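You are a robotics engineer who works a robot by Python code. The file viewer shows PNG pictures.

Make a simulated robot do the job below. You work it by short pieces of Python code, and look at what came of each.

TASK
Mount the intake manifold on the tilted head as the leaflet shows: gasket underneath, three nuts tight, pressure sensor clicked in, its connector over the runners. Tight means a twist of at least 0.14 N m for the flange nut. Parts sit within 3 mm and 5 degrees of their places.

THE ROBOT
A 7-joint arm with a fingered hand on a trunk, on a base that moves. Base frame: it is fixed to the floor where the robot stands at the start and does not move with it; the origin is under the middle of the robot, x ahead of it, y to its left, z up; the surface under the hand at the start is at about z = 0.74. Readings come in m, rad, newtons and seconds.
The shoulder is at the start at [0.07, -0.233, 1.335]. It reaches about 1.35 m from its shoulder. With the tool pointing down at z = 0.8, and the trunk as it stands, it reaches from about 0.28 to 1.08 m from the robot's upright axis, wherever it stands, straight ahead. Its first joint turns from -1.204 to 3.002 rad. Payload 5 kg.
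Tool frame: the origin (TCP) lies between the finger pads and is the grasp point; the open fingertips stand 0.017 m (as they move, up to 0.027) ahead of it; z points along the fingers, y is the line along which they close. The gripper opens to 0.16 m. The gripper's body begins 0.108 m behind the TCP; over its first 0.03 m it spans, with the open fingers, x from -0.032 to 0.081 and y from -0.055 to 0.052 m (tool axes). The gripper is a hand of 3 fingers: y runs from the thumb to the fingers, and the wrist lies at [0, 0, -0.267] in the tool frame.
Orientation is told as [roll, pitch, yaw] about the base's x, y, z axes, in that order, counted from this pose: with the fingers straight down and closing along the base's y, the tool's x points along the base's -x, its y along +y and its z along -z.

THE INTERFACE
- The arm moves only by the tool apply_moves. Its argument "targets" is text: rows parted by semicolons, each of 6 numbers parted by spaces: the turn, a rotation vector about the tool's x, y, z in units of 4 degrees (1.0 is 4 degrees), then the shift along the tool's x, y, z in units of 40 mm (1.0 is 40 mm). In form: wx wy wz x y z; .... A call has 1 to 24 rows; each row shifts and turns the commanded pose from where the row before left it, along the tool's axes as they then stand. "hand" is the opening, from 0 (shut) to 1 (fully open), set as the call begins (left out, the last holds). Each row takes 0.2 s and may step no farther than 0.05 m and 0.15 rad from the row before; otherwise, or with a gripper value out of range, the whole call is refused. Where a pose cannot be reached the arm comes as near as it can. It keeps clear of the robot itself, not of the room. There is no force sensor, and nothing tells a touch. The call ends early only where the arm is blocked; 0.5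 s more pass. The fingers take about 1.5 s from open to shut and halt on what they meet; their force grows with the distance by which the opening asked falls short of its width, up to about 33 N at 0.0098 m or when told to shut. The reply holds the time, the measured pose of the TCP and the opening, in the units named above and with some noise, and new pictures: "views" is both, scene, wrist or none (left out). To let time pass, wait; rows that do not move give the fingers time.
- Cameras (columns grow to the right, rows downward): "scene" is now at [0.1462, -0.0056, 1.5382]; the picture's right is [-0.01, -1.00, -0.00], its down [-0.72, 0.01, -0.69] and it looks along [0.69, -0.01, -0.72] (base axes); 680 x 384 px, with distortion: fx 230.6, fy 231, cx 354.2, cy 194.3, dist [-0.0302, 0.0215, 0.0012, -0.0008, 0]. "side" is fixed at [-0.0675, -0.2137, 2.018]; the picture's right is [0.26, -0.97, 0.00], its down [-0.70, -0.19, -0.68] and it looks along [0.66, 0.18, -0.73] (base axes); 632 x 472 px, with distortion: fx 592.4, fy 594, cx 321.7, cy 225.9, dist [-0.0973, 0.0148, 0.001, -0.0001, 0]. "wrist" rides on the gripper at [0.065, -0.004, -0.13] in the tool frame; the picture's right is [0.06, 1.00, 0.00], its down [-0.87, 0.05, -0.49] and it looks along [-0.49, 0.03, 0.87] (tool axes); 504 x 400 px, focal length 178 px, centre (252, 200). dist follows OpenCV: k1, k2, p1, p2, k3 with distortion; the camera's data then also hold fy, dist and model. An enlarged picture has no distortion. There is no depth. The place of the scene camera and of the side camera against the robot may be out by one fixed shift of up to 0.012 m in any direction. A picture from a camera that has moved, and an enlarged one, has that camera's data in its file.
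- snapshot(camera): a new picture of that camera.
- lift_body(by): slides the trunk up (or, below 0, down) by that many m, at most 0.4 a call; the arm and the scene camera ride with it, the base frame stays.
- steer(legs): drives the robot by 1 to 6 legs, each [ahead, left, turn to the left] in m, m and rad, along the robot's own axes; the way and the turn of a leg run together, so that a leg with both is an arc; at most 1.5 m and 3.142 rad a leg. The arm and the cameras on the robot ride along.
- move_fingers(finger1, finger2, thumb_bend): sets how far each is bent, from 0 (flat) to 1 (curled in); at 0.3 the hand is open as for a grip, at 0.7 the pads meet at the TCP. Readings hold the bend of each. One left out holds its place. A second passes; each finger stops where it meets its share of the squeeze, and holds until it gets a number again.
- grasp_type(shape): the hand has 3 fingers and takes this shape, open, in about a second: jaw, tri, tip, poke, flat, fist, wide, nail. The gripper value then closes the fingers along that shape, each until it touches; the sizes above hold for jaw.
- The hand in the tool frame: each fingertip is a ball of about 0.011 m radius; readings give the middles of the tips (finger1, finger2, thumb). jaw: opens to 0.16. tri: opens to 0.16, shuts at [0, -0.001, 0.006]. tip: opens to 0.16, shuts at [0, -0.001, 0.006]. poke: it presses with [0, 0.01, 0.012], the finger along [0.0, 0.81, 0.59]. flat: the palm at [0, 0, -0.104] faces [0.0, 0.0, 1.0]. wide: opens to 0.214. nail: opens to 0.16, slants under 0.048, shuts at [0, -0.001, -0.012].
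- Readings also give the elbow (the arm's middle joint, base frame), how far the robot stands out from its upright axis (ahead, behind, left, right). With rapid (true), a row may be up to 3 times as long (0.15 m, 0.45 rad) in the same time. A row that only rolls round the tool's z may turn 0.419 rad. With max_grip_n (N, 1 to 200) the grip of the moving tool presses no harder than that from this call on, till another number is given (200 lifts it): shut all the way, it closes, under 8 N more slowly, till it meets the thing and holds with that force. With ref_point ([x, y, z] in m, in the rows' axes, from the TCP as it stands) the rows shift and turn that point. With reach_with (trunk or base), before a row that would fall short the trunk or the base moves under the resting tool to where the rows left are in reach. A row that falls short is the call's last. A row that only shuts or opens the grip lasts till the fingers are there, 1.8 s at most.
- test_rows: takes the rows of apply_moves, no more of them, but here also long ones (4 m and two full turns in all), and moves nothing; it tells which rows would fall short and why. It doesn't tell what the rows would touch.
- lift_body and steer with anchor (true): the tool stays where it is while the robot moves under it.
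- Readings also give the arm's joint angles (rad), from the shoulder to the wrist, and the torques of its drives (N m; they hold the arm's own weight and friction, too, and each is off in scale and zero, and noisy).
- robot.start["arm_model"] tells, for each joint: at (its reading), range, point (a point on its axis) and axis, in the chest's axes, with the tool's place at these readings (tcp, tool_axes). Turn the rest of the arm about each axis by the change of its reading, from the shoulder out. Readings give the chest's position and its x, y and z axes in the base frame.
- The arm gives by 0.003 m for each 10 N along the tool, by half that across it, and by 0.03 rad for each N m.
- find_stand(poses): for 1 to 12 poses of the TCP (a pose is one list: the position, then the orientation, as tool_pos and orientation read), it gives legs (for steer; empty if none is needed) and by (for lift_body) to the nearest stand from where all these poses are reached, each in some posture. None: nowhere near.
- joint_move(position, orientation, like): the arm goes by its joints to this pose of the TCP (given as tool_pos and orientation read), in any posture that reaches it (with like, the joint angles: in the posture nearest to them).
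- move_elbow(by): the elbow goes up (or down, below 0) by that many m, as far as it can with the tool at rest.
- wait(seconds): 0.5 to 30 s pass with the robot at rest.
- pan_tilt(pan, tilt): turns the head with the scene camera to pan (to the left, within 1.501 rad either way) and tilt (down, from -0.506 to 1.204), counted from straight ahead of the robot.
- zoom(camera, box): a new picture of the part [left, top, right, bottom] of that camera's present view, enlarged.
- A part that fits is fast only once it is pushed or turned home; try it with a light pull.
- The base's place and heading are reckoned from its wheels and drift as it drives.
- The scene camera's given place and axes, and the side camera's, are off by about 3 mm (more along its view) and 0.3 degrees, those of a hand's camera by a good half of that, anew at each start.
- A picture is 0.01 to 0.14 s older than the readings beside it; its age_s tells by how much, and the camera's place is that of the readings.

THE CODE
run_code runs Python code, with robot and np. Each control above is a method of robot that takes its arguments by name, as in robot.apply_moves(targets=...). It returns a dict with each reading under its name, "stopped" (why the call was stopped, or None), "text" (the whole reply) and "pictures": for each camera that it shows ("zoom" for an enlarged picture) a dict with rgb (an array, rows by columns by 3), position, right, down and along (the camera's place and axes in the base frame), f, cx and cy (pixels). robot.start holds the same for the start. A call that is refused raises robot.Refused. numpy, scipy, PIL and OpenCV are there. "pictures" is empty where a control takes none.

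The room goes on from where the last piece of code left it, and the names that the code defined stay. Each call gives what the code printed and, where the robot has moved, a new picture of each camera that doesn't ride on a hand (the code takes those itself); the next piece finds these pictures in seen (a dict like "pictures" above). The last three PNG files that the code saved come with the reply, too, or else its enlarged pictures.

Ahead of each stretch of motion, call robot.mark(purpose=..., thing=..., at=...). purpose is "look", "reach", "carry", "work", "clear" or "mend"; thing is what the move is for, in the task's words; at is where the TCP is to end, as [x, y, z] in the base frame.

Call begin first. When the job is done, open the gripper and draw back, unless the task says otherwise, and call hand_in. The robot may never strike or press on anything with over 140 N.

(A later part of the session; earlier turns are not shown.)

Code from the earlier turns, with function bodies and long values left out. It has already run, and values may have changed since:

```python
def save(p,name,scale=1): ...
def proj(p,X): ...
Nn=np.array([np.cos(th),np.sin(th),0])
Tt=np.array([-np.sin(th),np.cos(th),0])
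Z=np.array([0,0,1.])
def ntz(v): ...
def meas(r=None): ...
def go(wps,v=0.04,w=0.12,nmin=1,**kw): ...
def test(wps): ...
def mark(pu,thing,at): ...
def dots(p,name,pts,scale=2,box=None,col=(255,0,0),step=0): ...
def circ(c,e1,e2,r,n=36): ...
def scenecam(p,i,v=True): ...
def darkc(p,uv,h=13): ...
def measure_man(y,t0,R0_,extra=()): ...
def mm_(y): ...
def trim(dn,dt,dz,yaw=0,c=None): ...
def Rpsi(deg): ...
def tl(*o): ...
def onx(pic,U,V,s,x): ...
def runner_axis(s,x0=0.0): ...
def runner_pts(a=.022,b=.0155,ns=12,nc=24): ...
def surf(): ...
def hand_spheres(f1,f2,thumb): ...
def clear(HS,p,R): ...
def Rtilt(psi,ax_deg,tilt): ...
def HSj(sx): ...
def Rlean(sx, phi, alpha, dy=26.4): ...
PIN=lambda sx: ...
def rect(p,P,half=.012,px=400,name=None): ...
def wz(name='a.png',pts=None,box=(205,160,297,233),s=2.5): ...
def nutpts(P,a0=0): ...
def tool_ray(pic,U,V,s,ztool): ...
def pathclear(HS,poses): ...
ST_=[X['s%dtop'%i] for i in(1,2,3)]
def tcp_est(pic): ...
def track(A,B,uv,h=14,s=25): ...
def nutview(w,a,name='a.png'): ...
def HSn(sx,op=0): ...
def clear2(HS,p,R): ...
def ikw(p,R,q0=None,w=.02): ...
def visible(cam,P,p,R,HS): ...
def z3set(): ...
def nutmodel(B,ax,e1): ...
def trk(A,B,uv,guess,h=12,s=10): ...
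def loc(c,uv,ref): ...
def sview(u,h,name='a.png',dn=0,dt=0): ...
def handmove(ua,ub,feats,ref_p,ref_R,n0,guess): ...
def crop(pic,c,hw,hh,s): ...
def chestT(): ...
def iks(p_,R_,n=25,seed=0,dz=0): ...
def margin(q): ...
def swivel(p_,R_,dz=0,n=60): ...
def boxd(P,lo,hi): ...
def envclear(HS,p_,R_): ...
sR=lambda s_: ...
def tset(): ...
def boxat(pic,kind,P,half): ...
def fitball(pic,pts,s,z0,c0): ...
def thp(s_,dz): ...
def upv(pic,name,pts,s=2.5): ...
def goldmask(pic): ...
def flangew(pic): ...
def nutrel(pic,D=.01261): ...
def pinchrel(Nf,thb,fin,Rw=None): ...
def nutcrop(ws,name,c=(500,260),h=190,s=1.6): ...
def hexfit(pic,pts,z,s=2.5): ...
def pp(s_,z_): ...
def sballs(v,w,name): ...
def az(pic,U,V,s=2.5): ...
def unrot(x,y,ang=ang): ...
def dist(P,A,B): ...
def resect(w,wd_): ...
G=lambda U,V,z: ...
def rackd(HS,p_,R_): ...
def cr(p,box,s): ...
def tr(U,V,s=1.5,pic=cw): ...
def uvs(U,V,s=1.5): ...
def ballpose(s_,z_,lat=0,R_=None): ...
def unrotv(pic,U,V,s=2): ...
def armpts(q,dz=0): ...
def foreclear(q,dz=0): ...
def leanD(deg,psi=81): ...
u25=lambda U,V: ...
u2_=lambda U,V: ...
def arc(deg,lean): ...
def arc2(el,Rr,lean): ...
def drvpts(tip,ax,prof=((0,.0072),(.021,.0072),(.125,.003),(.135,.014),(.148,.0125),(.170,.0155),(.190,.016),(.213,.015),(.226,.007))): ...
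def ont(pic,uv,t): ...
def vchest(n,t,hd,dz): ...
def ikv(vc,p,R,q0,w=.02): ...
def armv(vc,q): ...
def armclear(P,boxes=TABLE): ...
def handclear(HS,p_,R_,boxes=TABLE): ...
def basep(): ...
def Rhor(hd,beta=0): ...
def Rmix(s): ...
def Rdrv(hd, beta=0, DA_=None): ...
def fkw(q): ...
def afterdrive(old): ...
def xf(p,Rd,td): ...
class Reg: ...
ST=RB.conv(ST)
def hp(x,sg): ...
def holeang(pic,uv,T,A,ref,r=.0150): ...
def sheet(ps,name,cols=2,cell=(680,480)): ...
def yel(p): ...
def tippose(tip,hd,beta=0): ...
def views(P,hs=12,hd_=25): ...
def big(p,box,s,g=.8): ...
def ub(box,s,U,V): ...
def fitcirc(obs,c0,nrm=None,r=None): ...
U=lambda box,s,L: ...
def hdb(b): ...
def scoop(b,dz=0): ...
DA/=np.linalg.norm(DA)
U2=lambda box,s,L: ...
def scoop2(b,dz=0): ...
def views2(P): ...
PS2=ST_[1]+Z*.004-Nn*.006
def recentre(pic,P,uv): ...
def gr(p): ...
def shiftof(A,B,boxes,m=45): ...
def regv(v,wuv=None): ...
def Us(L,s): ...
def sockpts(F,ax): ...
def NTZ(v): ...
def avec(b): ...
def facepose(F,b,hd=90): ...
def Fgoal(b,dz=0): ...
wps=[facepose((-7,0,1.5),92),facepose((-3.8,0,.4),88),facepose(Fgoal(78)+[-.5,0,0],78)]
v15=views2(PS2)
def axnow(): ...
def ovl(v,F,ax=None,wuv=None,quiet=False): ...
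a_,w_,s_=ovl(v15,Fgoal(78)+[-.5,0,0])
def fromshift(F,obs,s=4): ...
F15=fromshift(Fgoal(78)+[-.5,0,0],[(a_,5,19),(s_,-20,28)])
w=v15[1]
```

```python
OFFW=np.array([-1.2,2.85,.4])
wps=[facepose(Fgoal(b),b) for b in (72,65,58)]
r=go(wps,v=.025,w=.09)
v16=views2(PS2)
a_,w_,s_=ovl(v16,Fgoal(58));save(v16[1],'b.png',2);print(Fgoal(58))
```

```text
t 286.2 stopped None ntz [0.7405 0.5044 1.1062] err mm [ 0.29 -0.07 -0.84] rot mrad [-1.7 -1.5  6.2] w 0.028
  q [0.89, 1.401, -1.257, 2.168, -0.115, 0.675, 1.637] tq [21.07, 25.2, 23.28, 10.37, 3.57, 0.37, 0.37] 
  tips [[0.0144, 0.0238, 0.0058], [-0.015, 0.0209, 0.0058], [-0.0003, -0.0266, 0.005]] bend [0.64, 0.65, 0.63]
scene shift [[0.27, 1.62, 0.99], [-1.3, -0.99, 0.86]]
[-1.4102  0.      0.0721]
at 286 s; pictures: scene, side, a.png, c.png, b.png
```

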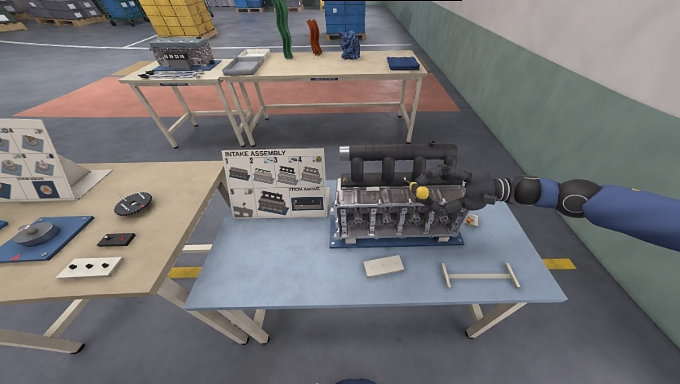

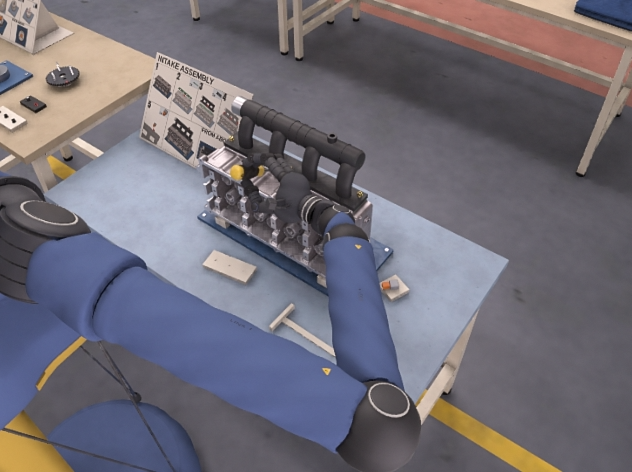

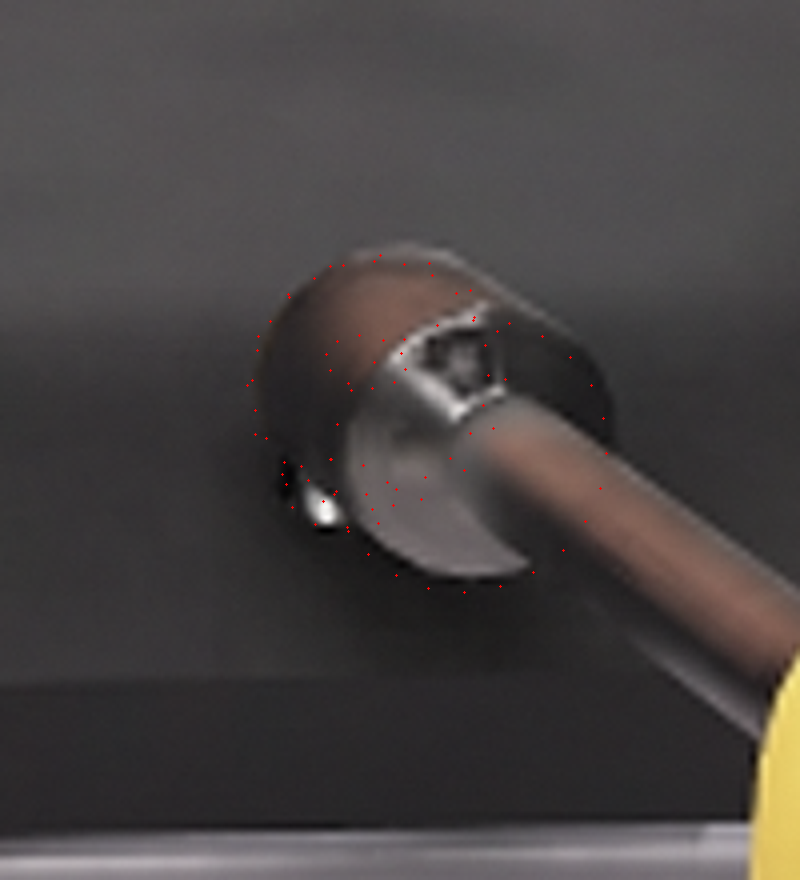

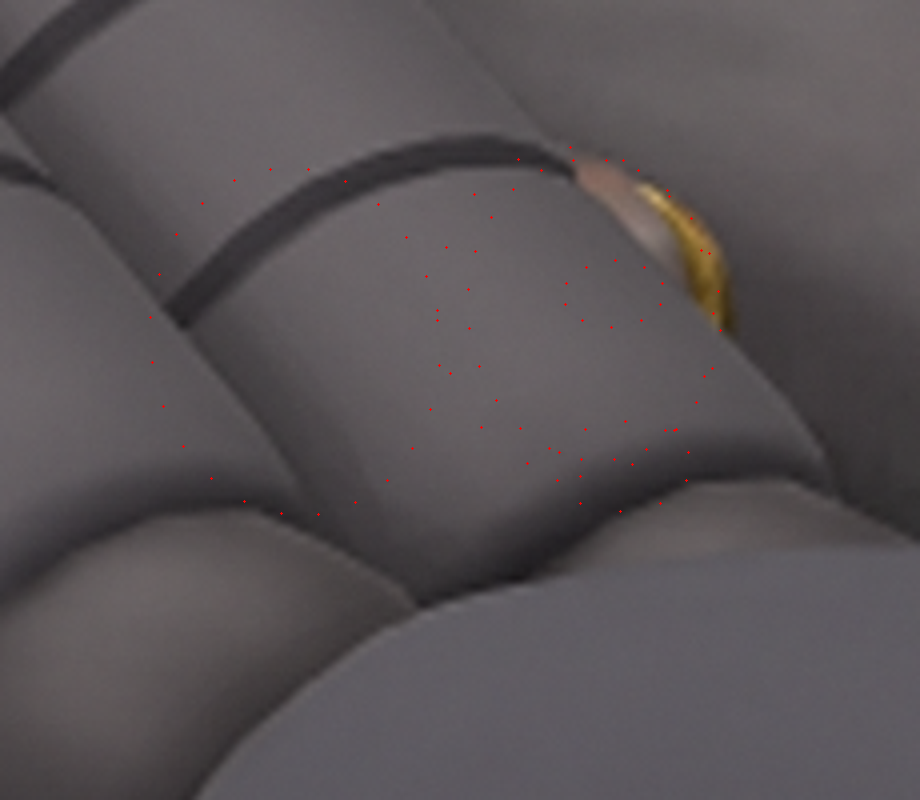

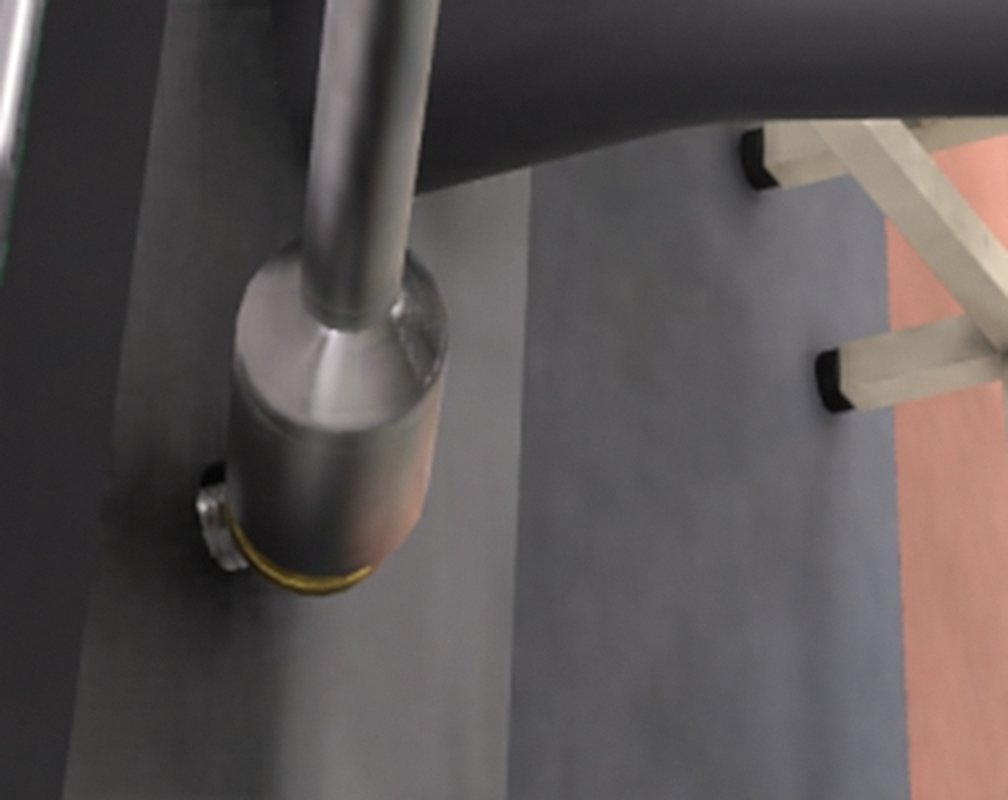

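```python
def ovlw(v,F,shuv,ax=None,box=(70,110,270,320),s=5,name='b.png'):
    ax=axnow() if ax is None else ax
    Fw=ST_[1]+NTZ(np.array(F)*1e-3);w=recentre(v[1],Fw-ax*.0238,shuv)
    e1=np.cross(ax,Tt);e1/=np.linalg.norm(e1);e2=np.cross(ax,e1)
    pts=circ(Fw-ax*.0238,e1,e2,.0075,32)+circ(Fw-ax*.0015,e1,e2,.0072,32)+circ(ST_[1]-Z*.0101,Nn,Tt,.003,24)
    dots(w,name,pts,s,box);return w
F16=fromshift(Fgoal(58),[(a_,11,-14),(s_,None,None)]);print(F16)
F16=Fgoal(58)+[0,-.6,1.]
w_=ovlw(v16,F16,uvs(341,338,2))
```

```text
dF [ 0.42 -0.59  0.66] res [-0.  0.] sv [1.   0.98]
[-0.9905 -0.5916  0.7274]
at 286 s; pictures: b.png
```

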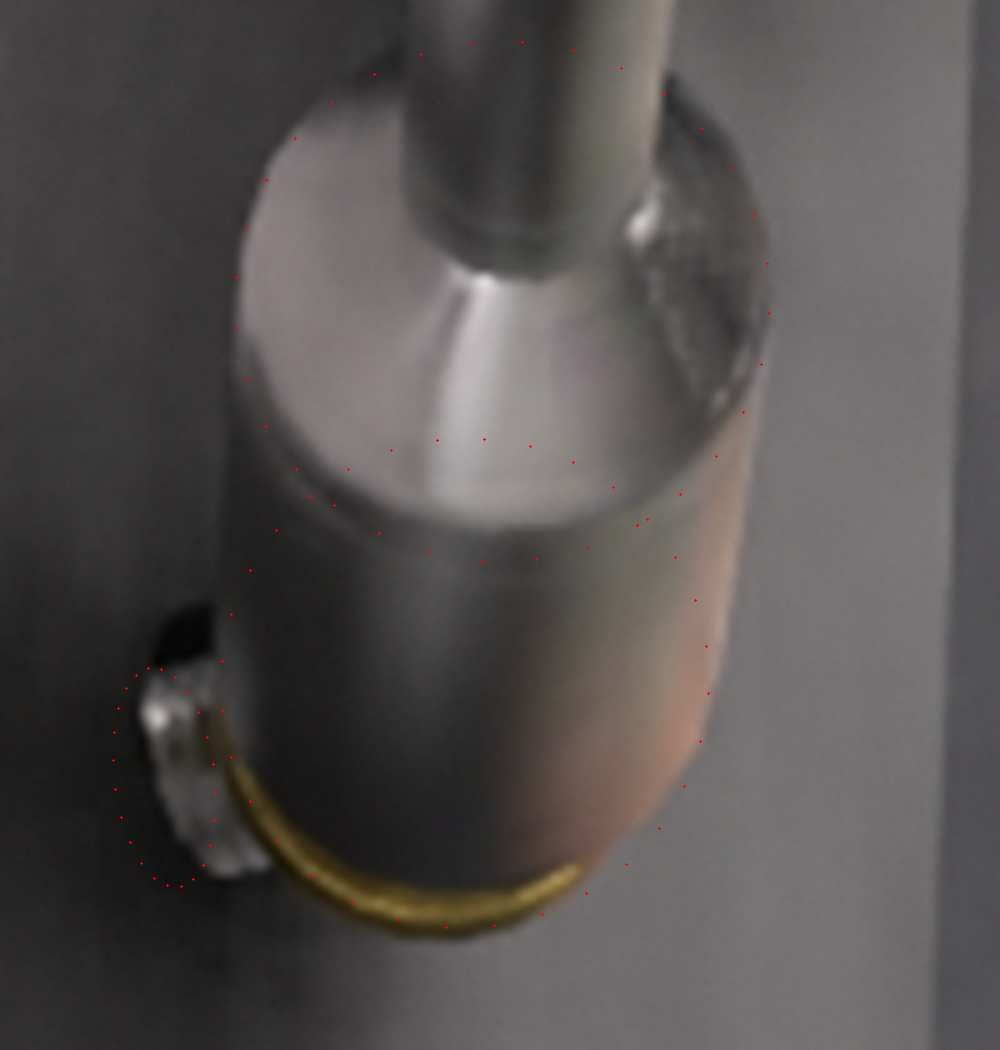

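```python
OFFW=np.array([-1.2,2.6,.8])
wps=[facepose(Fgoal(b),b) for b in (51,43,36)]
r=go(wps,v=.027,w=.13)
v17=views2(PS2)
a_,w_,s_=ovl(v17,Fgoal(36));w_=ovlw(v17,Fgoal(36),uvs(341,325,2));print(Fgoal(36))
```

```text
t 287.4 stopped None ntz [0.7909 0.5052 1.1554] err mm [ 1.77  0.45 -1.91] rot mrad [ 1.2 -3.6 11.6] w 0.0281
  q [0.983, 1.333, -1.164, 2.089, -0.267, 0.724, 2.084] tq [24.46, 22.44, 25.25, 9.24, 3.94, 0.05, 0.23] 
  tips [[0.0144, 0.0238, 0.0058], [-0.015, 0.0209, 0.0058], [-0.0003, -0.0266, 0.005]] bend [0.64, 0.65, 0.63]
scene shift [[0.73, 1.5, 0.98], [-9.15, 38.71, 0.73]]
[-0.5729  0.     -0.3183]
at 287 s; pictures: scene, side, a.png, c.png, b.png
```

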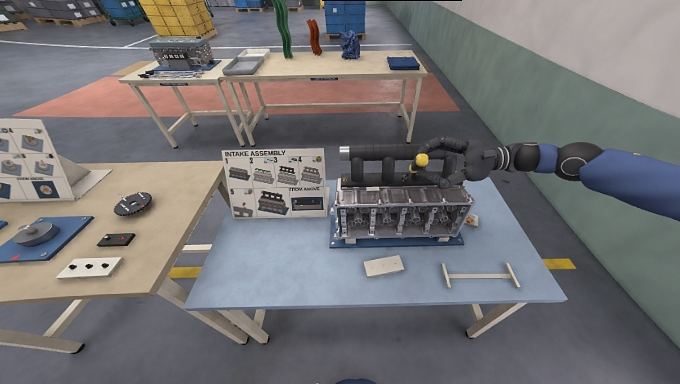

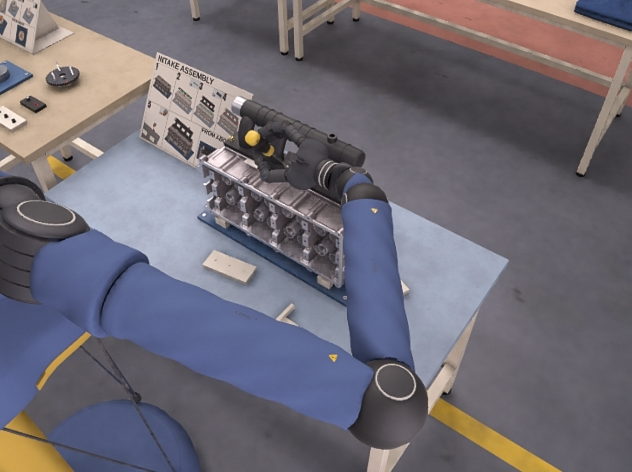

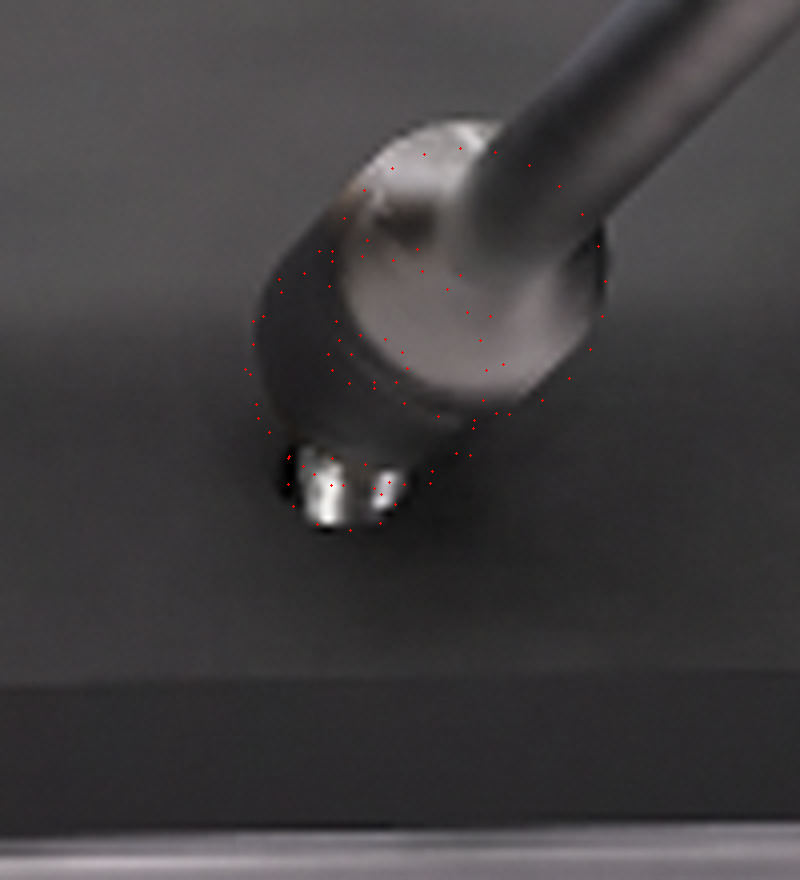

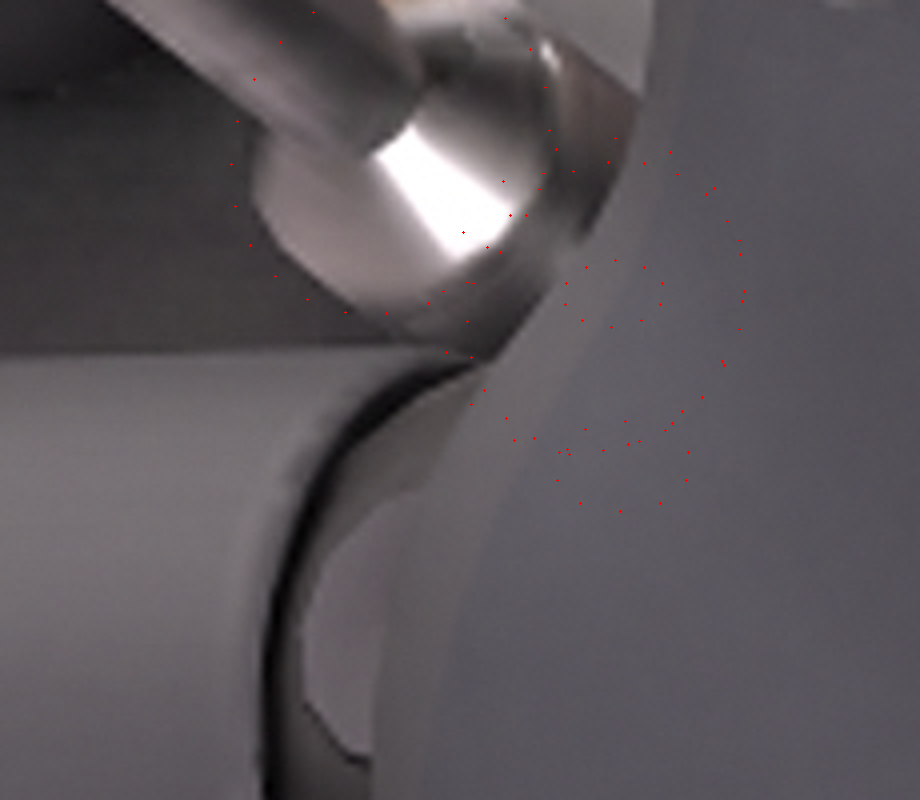

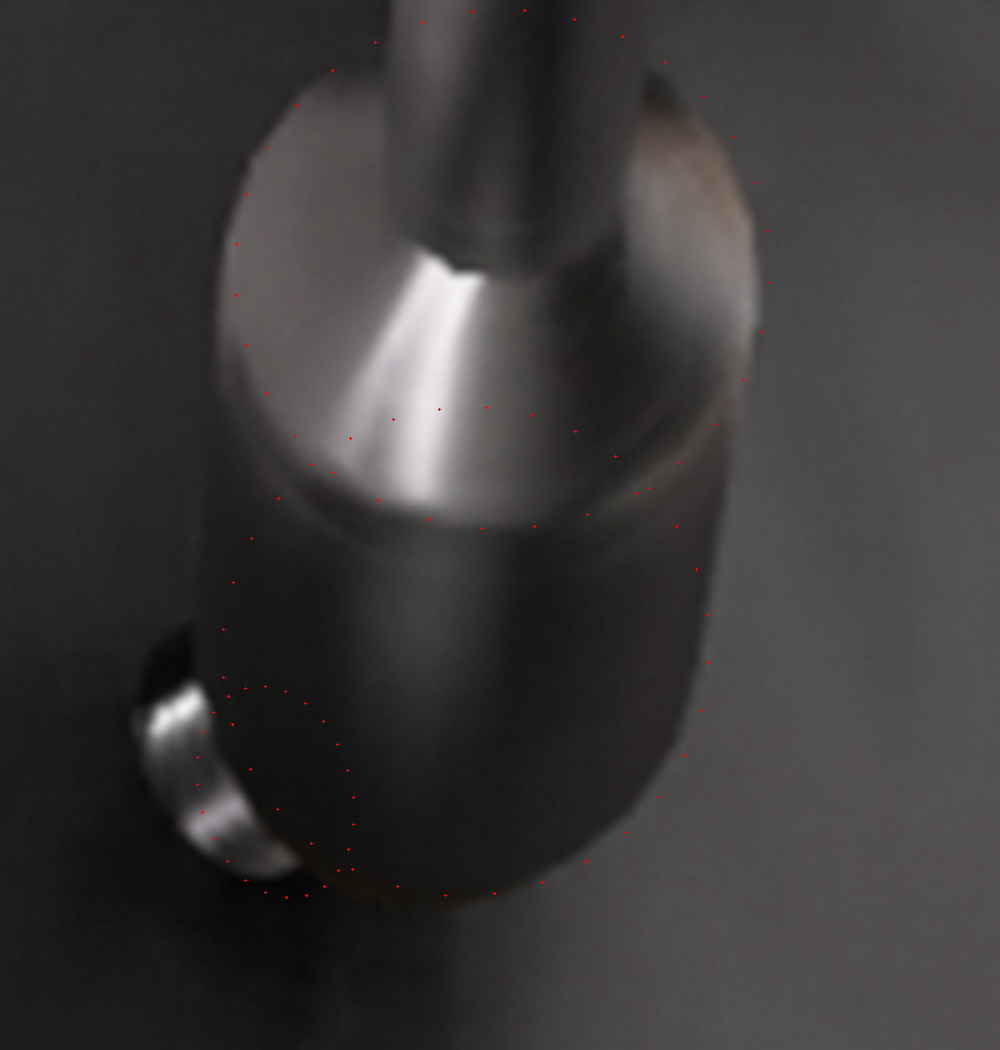

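```python
F17=fromshift(Fgoal(36),[(a_,7,-22),(s_,12,-15)]);print(F17)
OFFW=np.array([-.2,2.4,1.6])
wps=[facepose(Fgoal(b),b) for b in (29,22,15)]
r=go(wps,v=.027,w=.13)
v18=views2(PS2)
a_,w_,s_=ovl(v18,Fgoal(15));w_=ovlw(v18,Fgoal(15),uvs(338,325,2));print(Fgoal(15))
```

```text
dF [ 0.52 -0.38  0.93] res [ 0.03  0.18  0.05 -0.17] sv [1.4  1.32 0.51]
[-0.0553 -0.3761  0.6094]
t 288.7 stopped None ntz [0.8477 0.5055 1.1824] err mm [-1.57  0.61 -2.14] rot mrad [ 1.6 -6.5  5. ] w 0.0281
  q [1.077, 1.234, -1.136, 1.962, -0.407, 0.791, 2.447] tq [30.53, 17.14, 25.49, 7.76, 3.5, 0.39, 0.23] 
  tips [[0.0144, 0.0238, 0.0058], [-0.015, 0.0209, 0.0058], [-0.0003, -0.0266, 0.005]] bend [0.64, 0.65, 0.63]
scene shift [[-0.7, 0.97, 0.97], [-1.17, 1.52, 0.98]]
[-0.1022  0.     -0.8118]
at 289 s; pictures: scene, side, a.png, c.png, b.png
```

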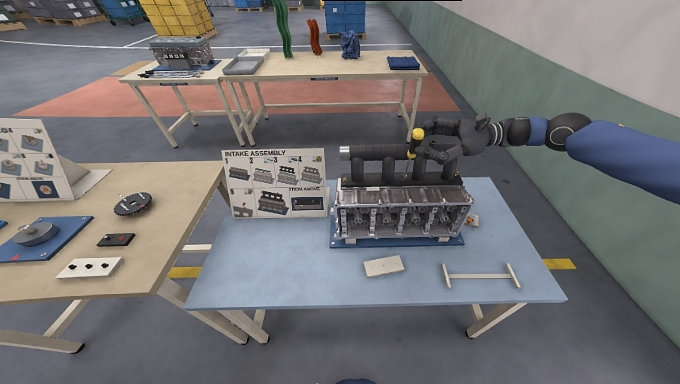

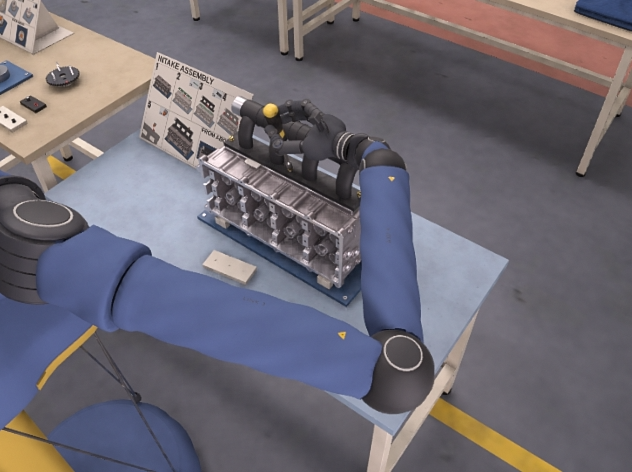

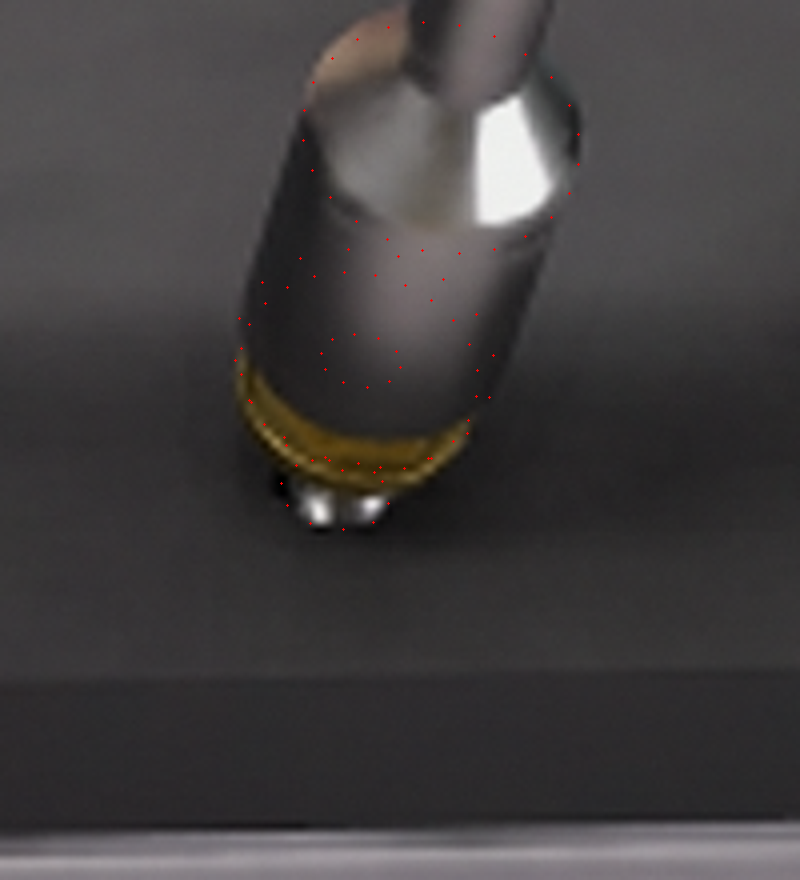

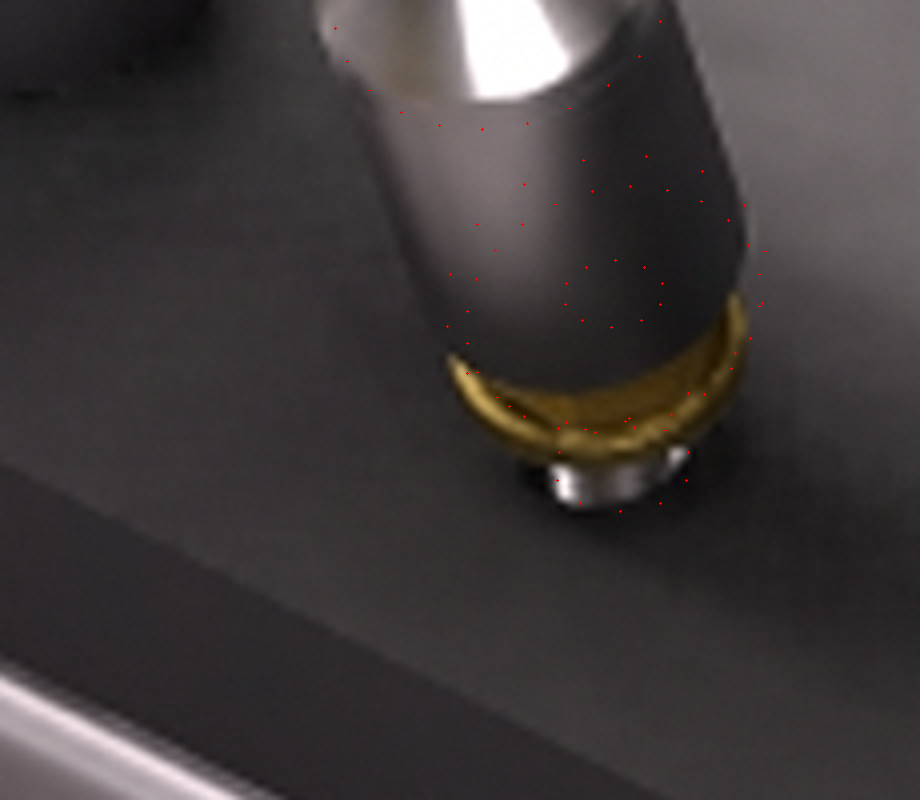

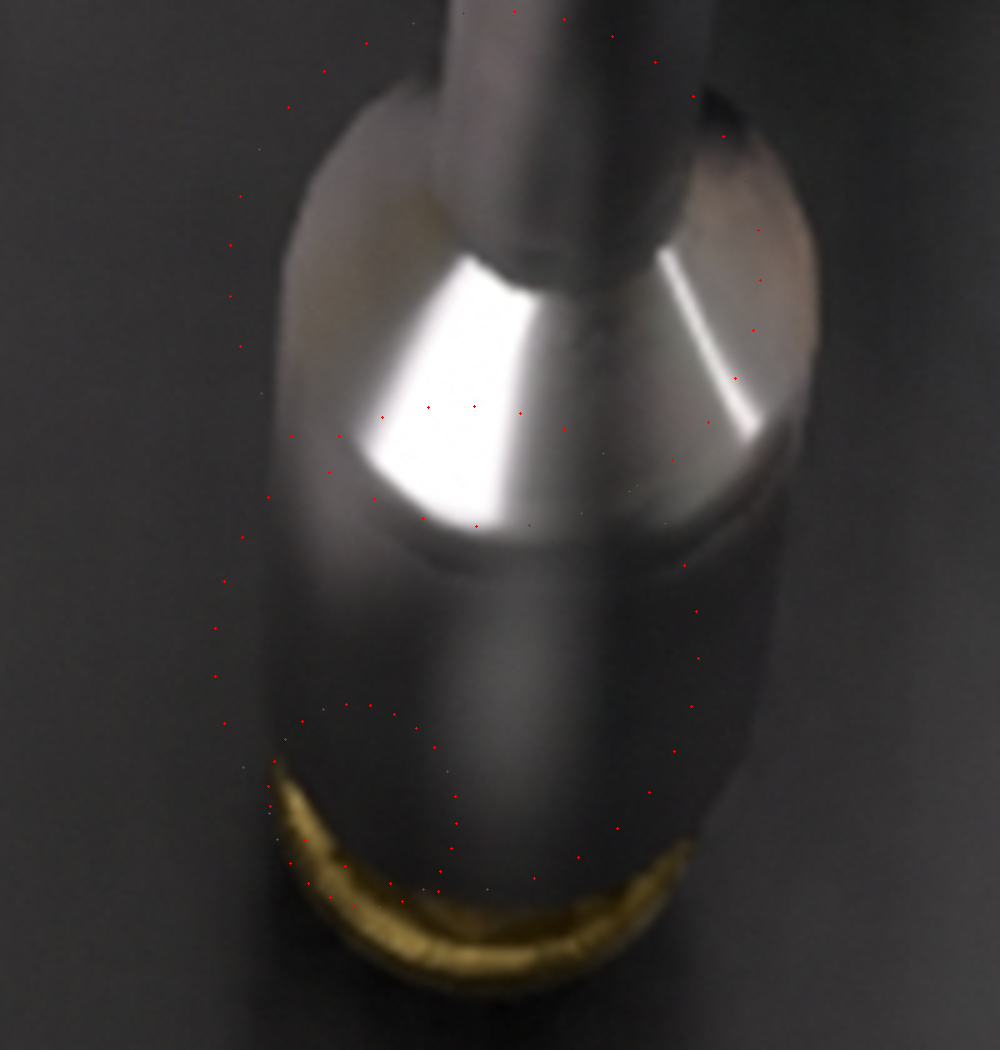

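```python
F18=fromshift(Fgoal(15),[(a_,5,-20),(s_,-8,-26)]);print(F18)
OFFW=np.array([-1.3,2.7,2.9])
wps=[facepose((0,0,z),b) for b,z in ((8,-1.2),(2,-2.2),(0,-3.2))]
r=go(wps,v=.027,w=.13)
v19=views2(PS2)
a_,w_,s_=ovl(v19,(0,0,-3.2));w_=ovlw(v19,(0,0,-3.2),uvs(341,325,2));print(ntz(axnow()))
```

```text
dF [-0.38  0.04  1.81] res [ 0.01  0.03  0.01 -0.03] sv [1.4  1.32 0.51]
[-0.4842  0.0422  0.9939]
t 290.3 stopped None ntz [0.8971 0.505  1.1837] err mm [-1.    0.39 -3.15] rot mrad [-1.8 -6.3 10.4] w 0.0281
  q [1.147, 1.141, -1.154, 1.822, -0.51, 0.864, 2.655] tq [35.25, 15.83, 26.26, 9.04, 3.31, 0.2, 0.25] 
  tips [[0.0144, 0.0238, 0.0058], [-0.015, 0.0209, 0.0058], [-0.0003, -0.0266, 0.005]] bend [0.64, 0.65, 0.63]
scene shift [[-1.24, 0.82, 0.96], [-1.25, 1.06, 0.99]]
[ 0.0063 -0.0017 -1.    ]
at 290 s; pictures: scene, side, a.png, c.png, b.png
```

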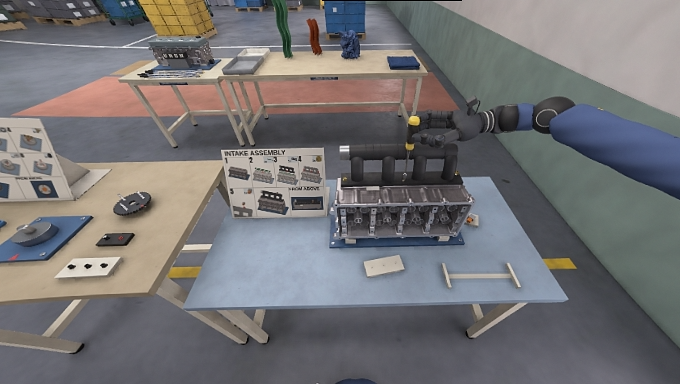

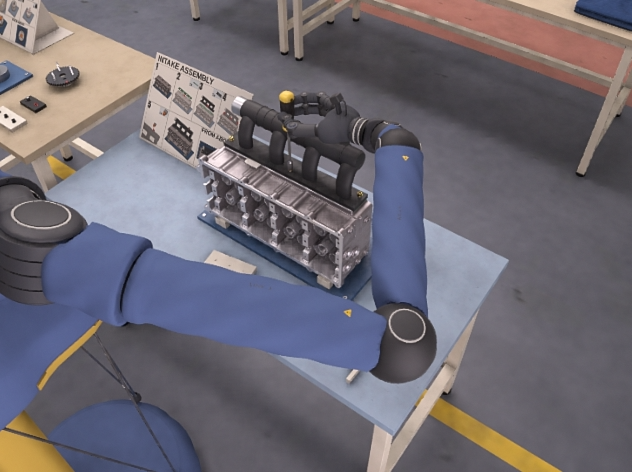

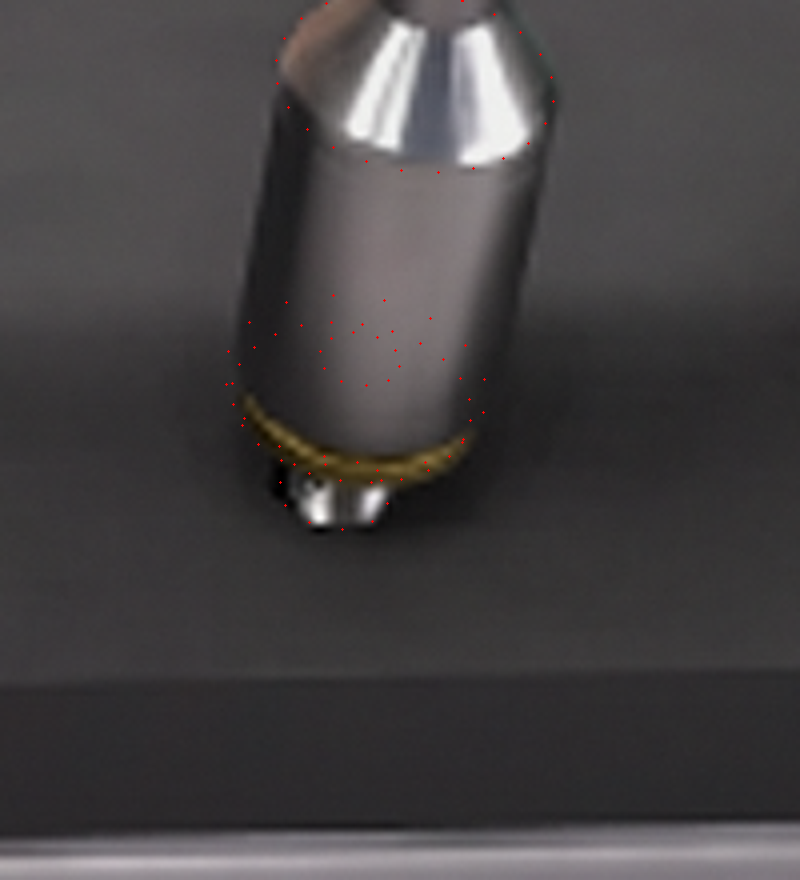

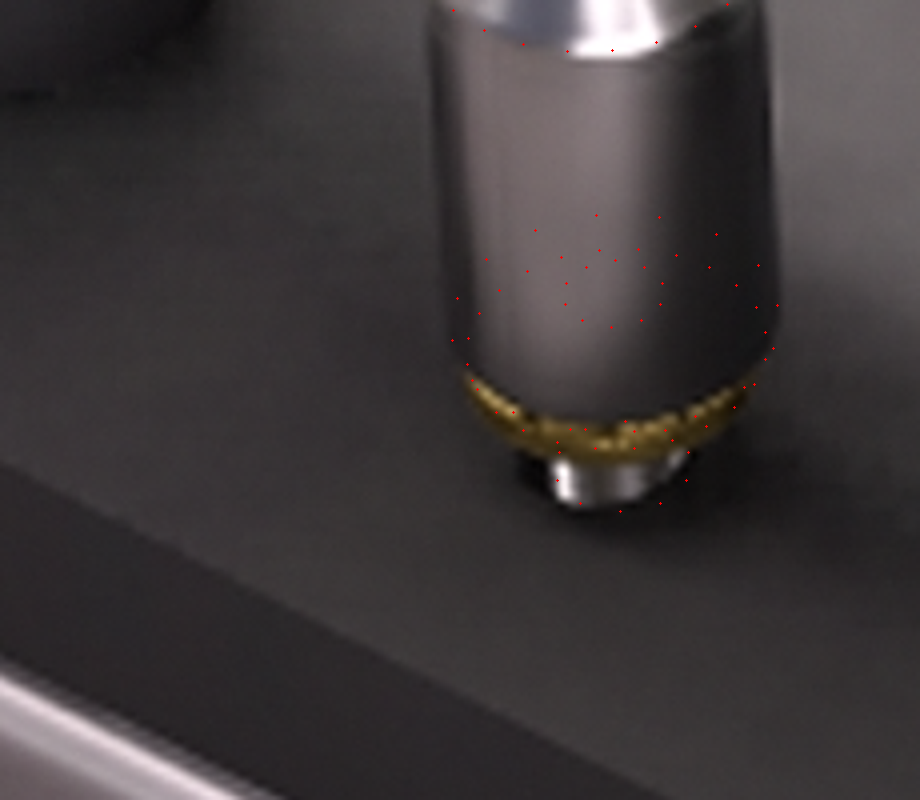

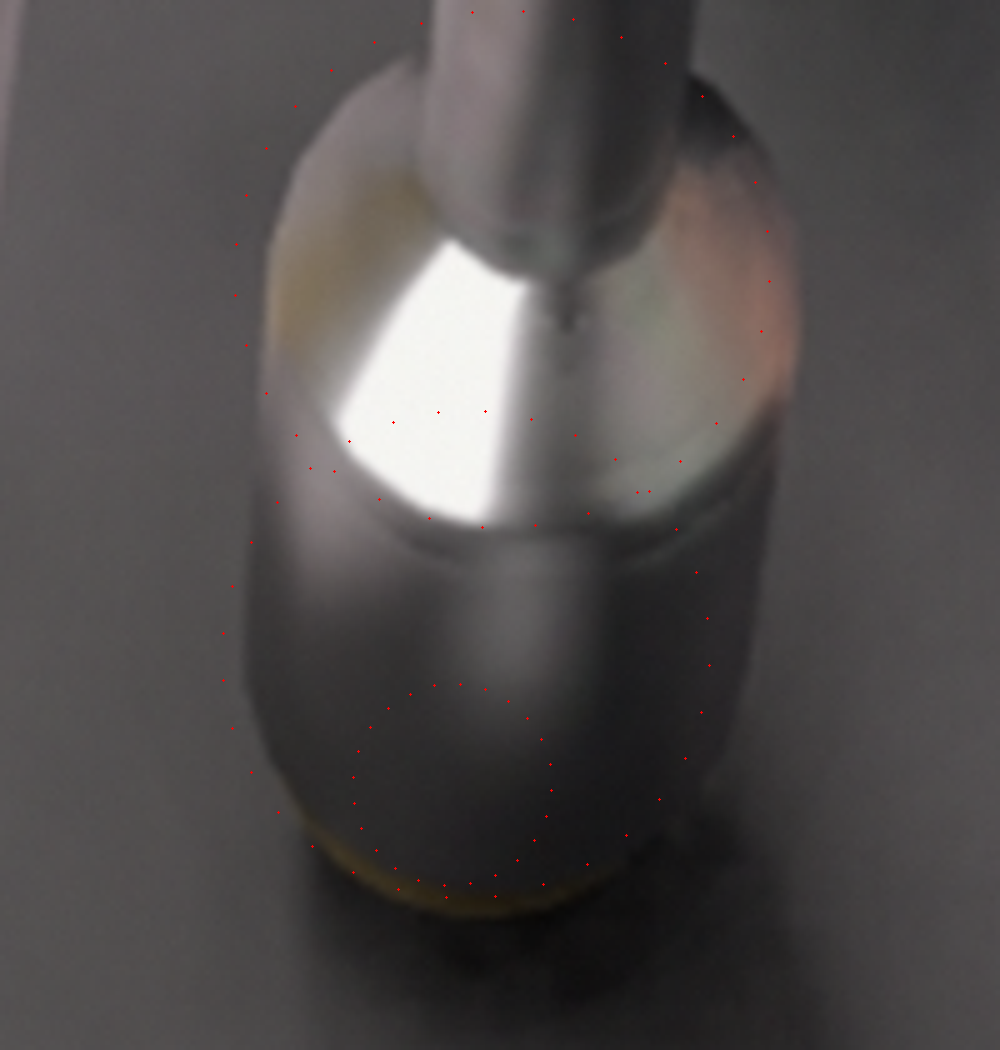

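```python
q_now=np.array(ST['joint angles'])
print(basep(),ntz(chestT()[0]))
def sweep(vc,hds,q0,stud=1):
    q=q0.copy();out=[]
    for hd in hds:
        p,R=facepose((0,0,-3.2),0,hd);p=p+ST_[stud]-ST_[1]
        q,e=ikv(vc,p,R,q,w=.02);P=armv(vc,q)
        out.append((hd,q.copy(),e,margin(q),np.linalg.norm(P[5]-P[1]),armclear(P)))
    return out
vc=chestT()
for o in sweep(vc,range(90,-61,-15),q_now): print(o[0],o[1].round(2),round(o[2],4),round(o[3],2),round(o[4],2),o[5])
wps=[facepose((0,0,-3.2),0,hd) for hd in range(80,-1,-10)]
print(test(wps))
```

```text
(array([0.155, 0.705]), np.float64(-0.4)) [0.1577 0.6954 1.341 ]
90 [ 1.15  1.14 -1.15  1.8  -0.51  0.87  2.66] 0.0 0.34 0.72 106
75 [ 1.05  1.24 -1.11  1.98 -0.32  0.56  2.81] 0.0001 0.19 0.65 115
60 [ 0.99  1.3  -1.11  2.14 -0.19  0.22  2.89] 0.0001 0.12 0.58 141
45 [ 0.95  1.32 -1.12  2.28 -0.1  -0.16  2.91] 0.0001 0.09 0.52 178
30 [ 0.91  1.27 -1.12  2.4  -0.02 -0.57  2.89] 0.0001 0.11 0.46 216
15 [ 0.85  1.14 -1.12  2.47  0.17 -1.    2.71] 0.0003 0.04 0.43 238
0 [ 0.4   0.35 -0.66  2.48  1.31 -1.17  0.88] 0.0041 0.03 0.42 91
-15 [ 0.33 -0.13 -0.51  2.43  1.46 -0.81  0.33] 0.0005 0.01 0.44 88
-30 [ 0.33 -0.29 -0.52  2.32  1.46 -0.46  0.33] 0.0001 0.01 0.49 107
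-45 [ 0.34 -0.39 -0.5   2.17  1.46 -0.16  0.43] 0.0699 0.01 0.55 121
-60 [ 0.35 -0.39 -0.48  2.04  1.46  0.05  0.57] 0.4435 0.01 0.6 118
15 every row is in reach
fingertips at the last pose, as now bent (base frame): [[0.997, 0.173, 1.199], [0.994, 0.175, 1.169], [1.009, 0.22, 1.183]]
None
at 290 s; pictures: scene, side
```

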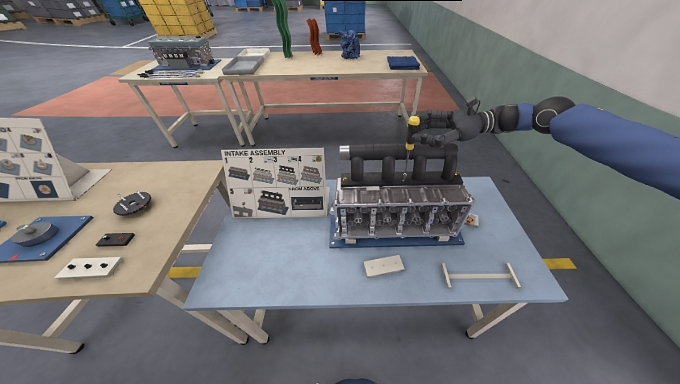

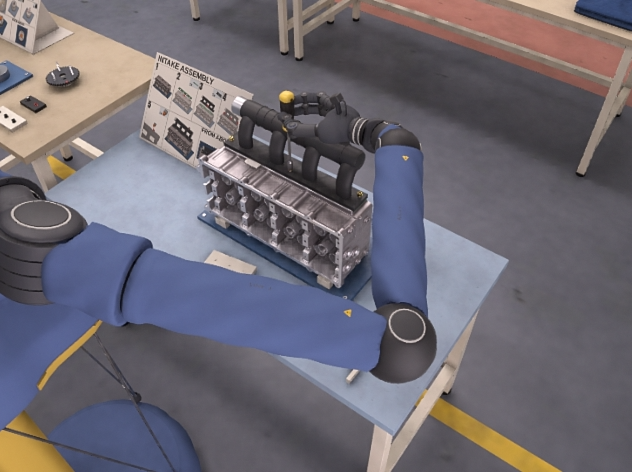

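```python
res=[]
for n_ in (-.1,-.05,0,.05):
  for t_ in (.5,.6,.7,.8):
    for dz in (0,-.15,.15):
        vc=vchest(n_,t_,0,dz)
        p,R=facepose((0,0,-3.2),0,60);q0,e=ikv(vc,p,R,[.99,1.3,-1.11,1.9,-.19,.22,2.8],w=.002)
        if e>.005: continue
        def ext(hds):
            last=None
            for o in sweep(vc,hds,q0):
                if o[2]>.002 or o[3]<.06 or o[5]<30 or o[4]<.47: break
                last=o[0]
            return last
        hi,lo=ext(range(60,181,10)),ext(range(60,-121,-10))
        res.append((n_,t_,dz,hi,lo))
for r_ in res: print(r_, None if r_[3] is None else r_[3]-r_[4])
```

```text
(-0.1, 0.5, 0, 120, -20) 140
(-0.1, 0.5, -0.15, None, None) None
(-0.1, 0.5, 0.15, 110, -10) 120
(-0.1, 0.6, 0, 110, -20) 130
(-0.1, 0.6, -0.15, 110, 60) 50
(-0.1, 0.6, 0.15, 110, -10) 120
(-0.1, 0.7, 0, 110, -30) 140
(-0.1, 0.7, -0.15, 110, 60) 50
(-0.1, 0.7, 0.15, 100, -20) 120
(-0.1, 0.8, 0, 100, -30) 130
(-0.1, 0.8, -0.15, 100, 60) 40
(-0.1, 0.8, 0.15, 100, -20) 120
(-0.05, 0.5, 0, 120, -10) 130
(-0.05, 0.5, -0.15, None, None) None
(-0.05, 0.5, 0.15, 120, 0) 120
(-0.05, 0.6, 0, 120, -20) 140
(-0.05, 0.6, -0.15, None, None) None
(-0.05, 0.6, 0.15, 120, -10) 130
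(-0.05, 0.7, 0, 120, -20) 140
(-0.05, 0.7, -0.15, None, None) None
(-0.05, 0.7, 0.15, 110, -10) 120
(-0.05, 0.8, 0, 110, -20) 130
(-0.05, 0.8, -0.15, 110, 60) 50
(-0.05, 0.8, 0.15, 110, -20) 130
(0, 0.5, 0, 130, 0) 130
(0, 0.5, -0.15, None, None) None
(0, 0.5, 0.15, 130, 0) 130
(0, 0.6, 0, 130, -10) 140
(0, 0.6, -0.15, None, None) None
(0, 0.6, 0.15, 130, 0) 130
(0, 0.7, 0, 120, 0) 120
(0, 0.7, -0.15, None, None) None
(0, 0.7, 0.15, 120, -10) 130
(0, 0.8, 0, 120, 40) 80
(0, 0.8, -0.15, None, None) None
(0, 0.8, 0.15, 110, -20) 130
(0.05, 0.5, 0, 140, 0) 140
(0.05, 0.5, -0.15, None, None) None
(0.05, 0.5, 0.15, 140, 0) 140
(0.05, 0.6, 0, 130, 10) 120
(0.05, 0.6, -0.15, None, None) None
(0.05, 0.6, 0.15, 130, 0) 130
(0.05, 0.7, 0, 130, 0) 130
(0.05, 0.7, -0.15, None, None) None
(0.05, 0.7, 0.15, 130, -10) 140
(0.05, 0.8, 0, 120, 40) 80
(0.05, 0.8, -0.15, None, None) None
(0.05, 0.8, 0.15, 120, -10) 130
at 290 s; pictures: none, as the robot has not moved
```

```python
mark('work','start the middle flange nut on its thread',facepose((0,0,-3.5),0,25)[0])
wps=[facepose((-.3,0,-3.2-.3*(90-hd)/65),0,hd) for hd in (77,64,51,38,25)]
r=go(wps,v=.03,w=.13)
v20=views2(PS2)
a_,w_,s_=ovl(v20,(0,0,-3.2));w_=ovlw(v20,(0,0,-3.2),uvs(341,325,2));print(ntz(axnow()))
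```

```text
t 292.7 stopped None ntz [0.8878 0.5098 1.1848] err mm [-0.46  0.39 -1.75] rot mrad [ 0.6 -3.   9.5] w 0.0282
  q [0.848, 1.232, -1.075, 2.438, 0.016, -0.71, 2.838] tq [22.99, 22.61, 22.19, 11.11, 3.72, -0.04, 0.38] 
  tips [[0.0144, 0.0238, 0.0058], [-0.015, 0.0209, 0.0058], [-0.0003, -0.0266, 0.005]] bend [0.64, 0.65, 0.63]
scene shift [[0.54, -0.08, 0.96], [-0.38, -0.02, 0.99]]
[ 0.003   0.0007 -1.    ]
at 293 s; pictures: scene, side, a.png, c.png, b.png
```

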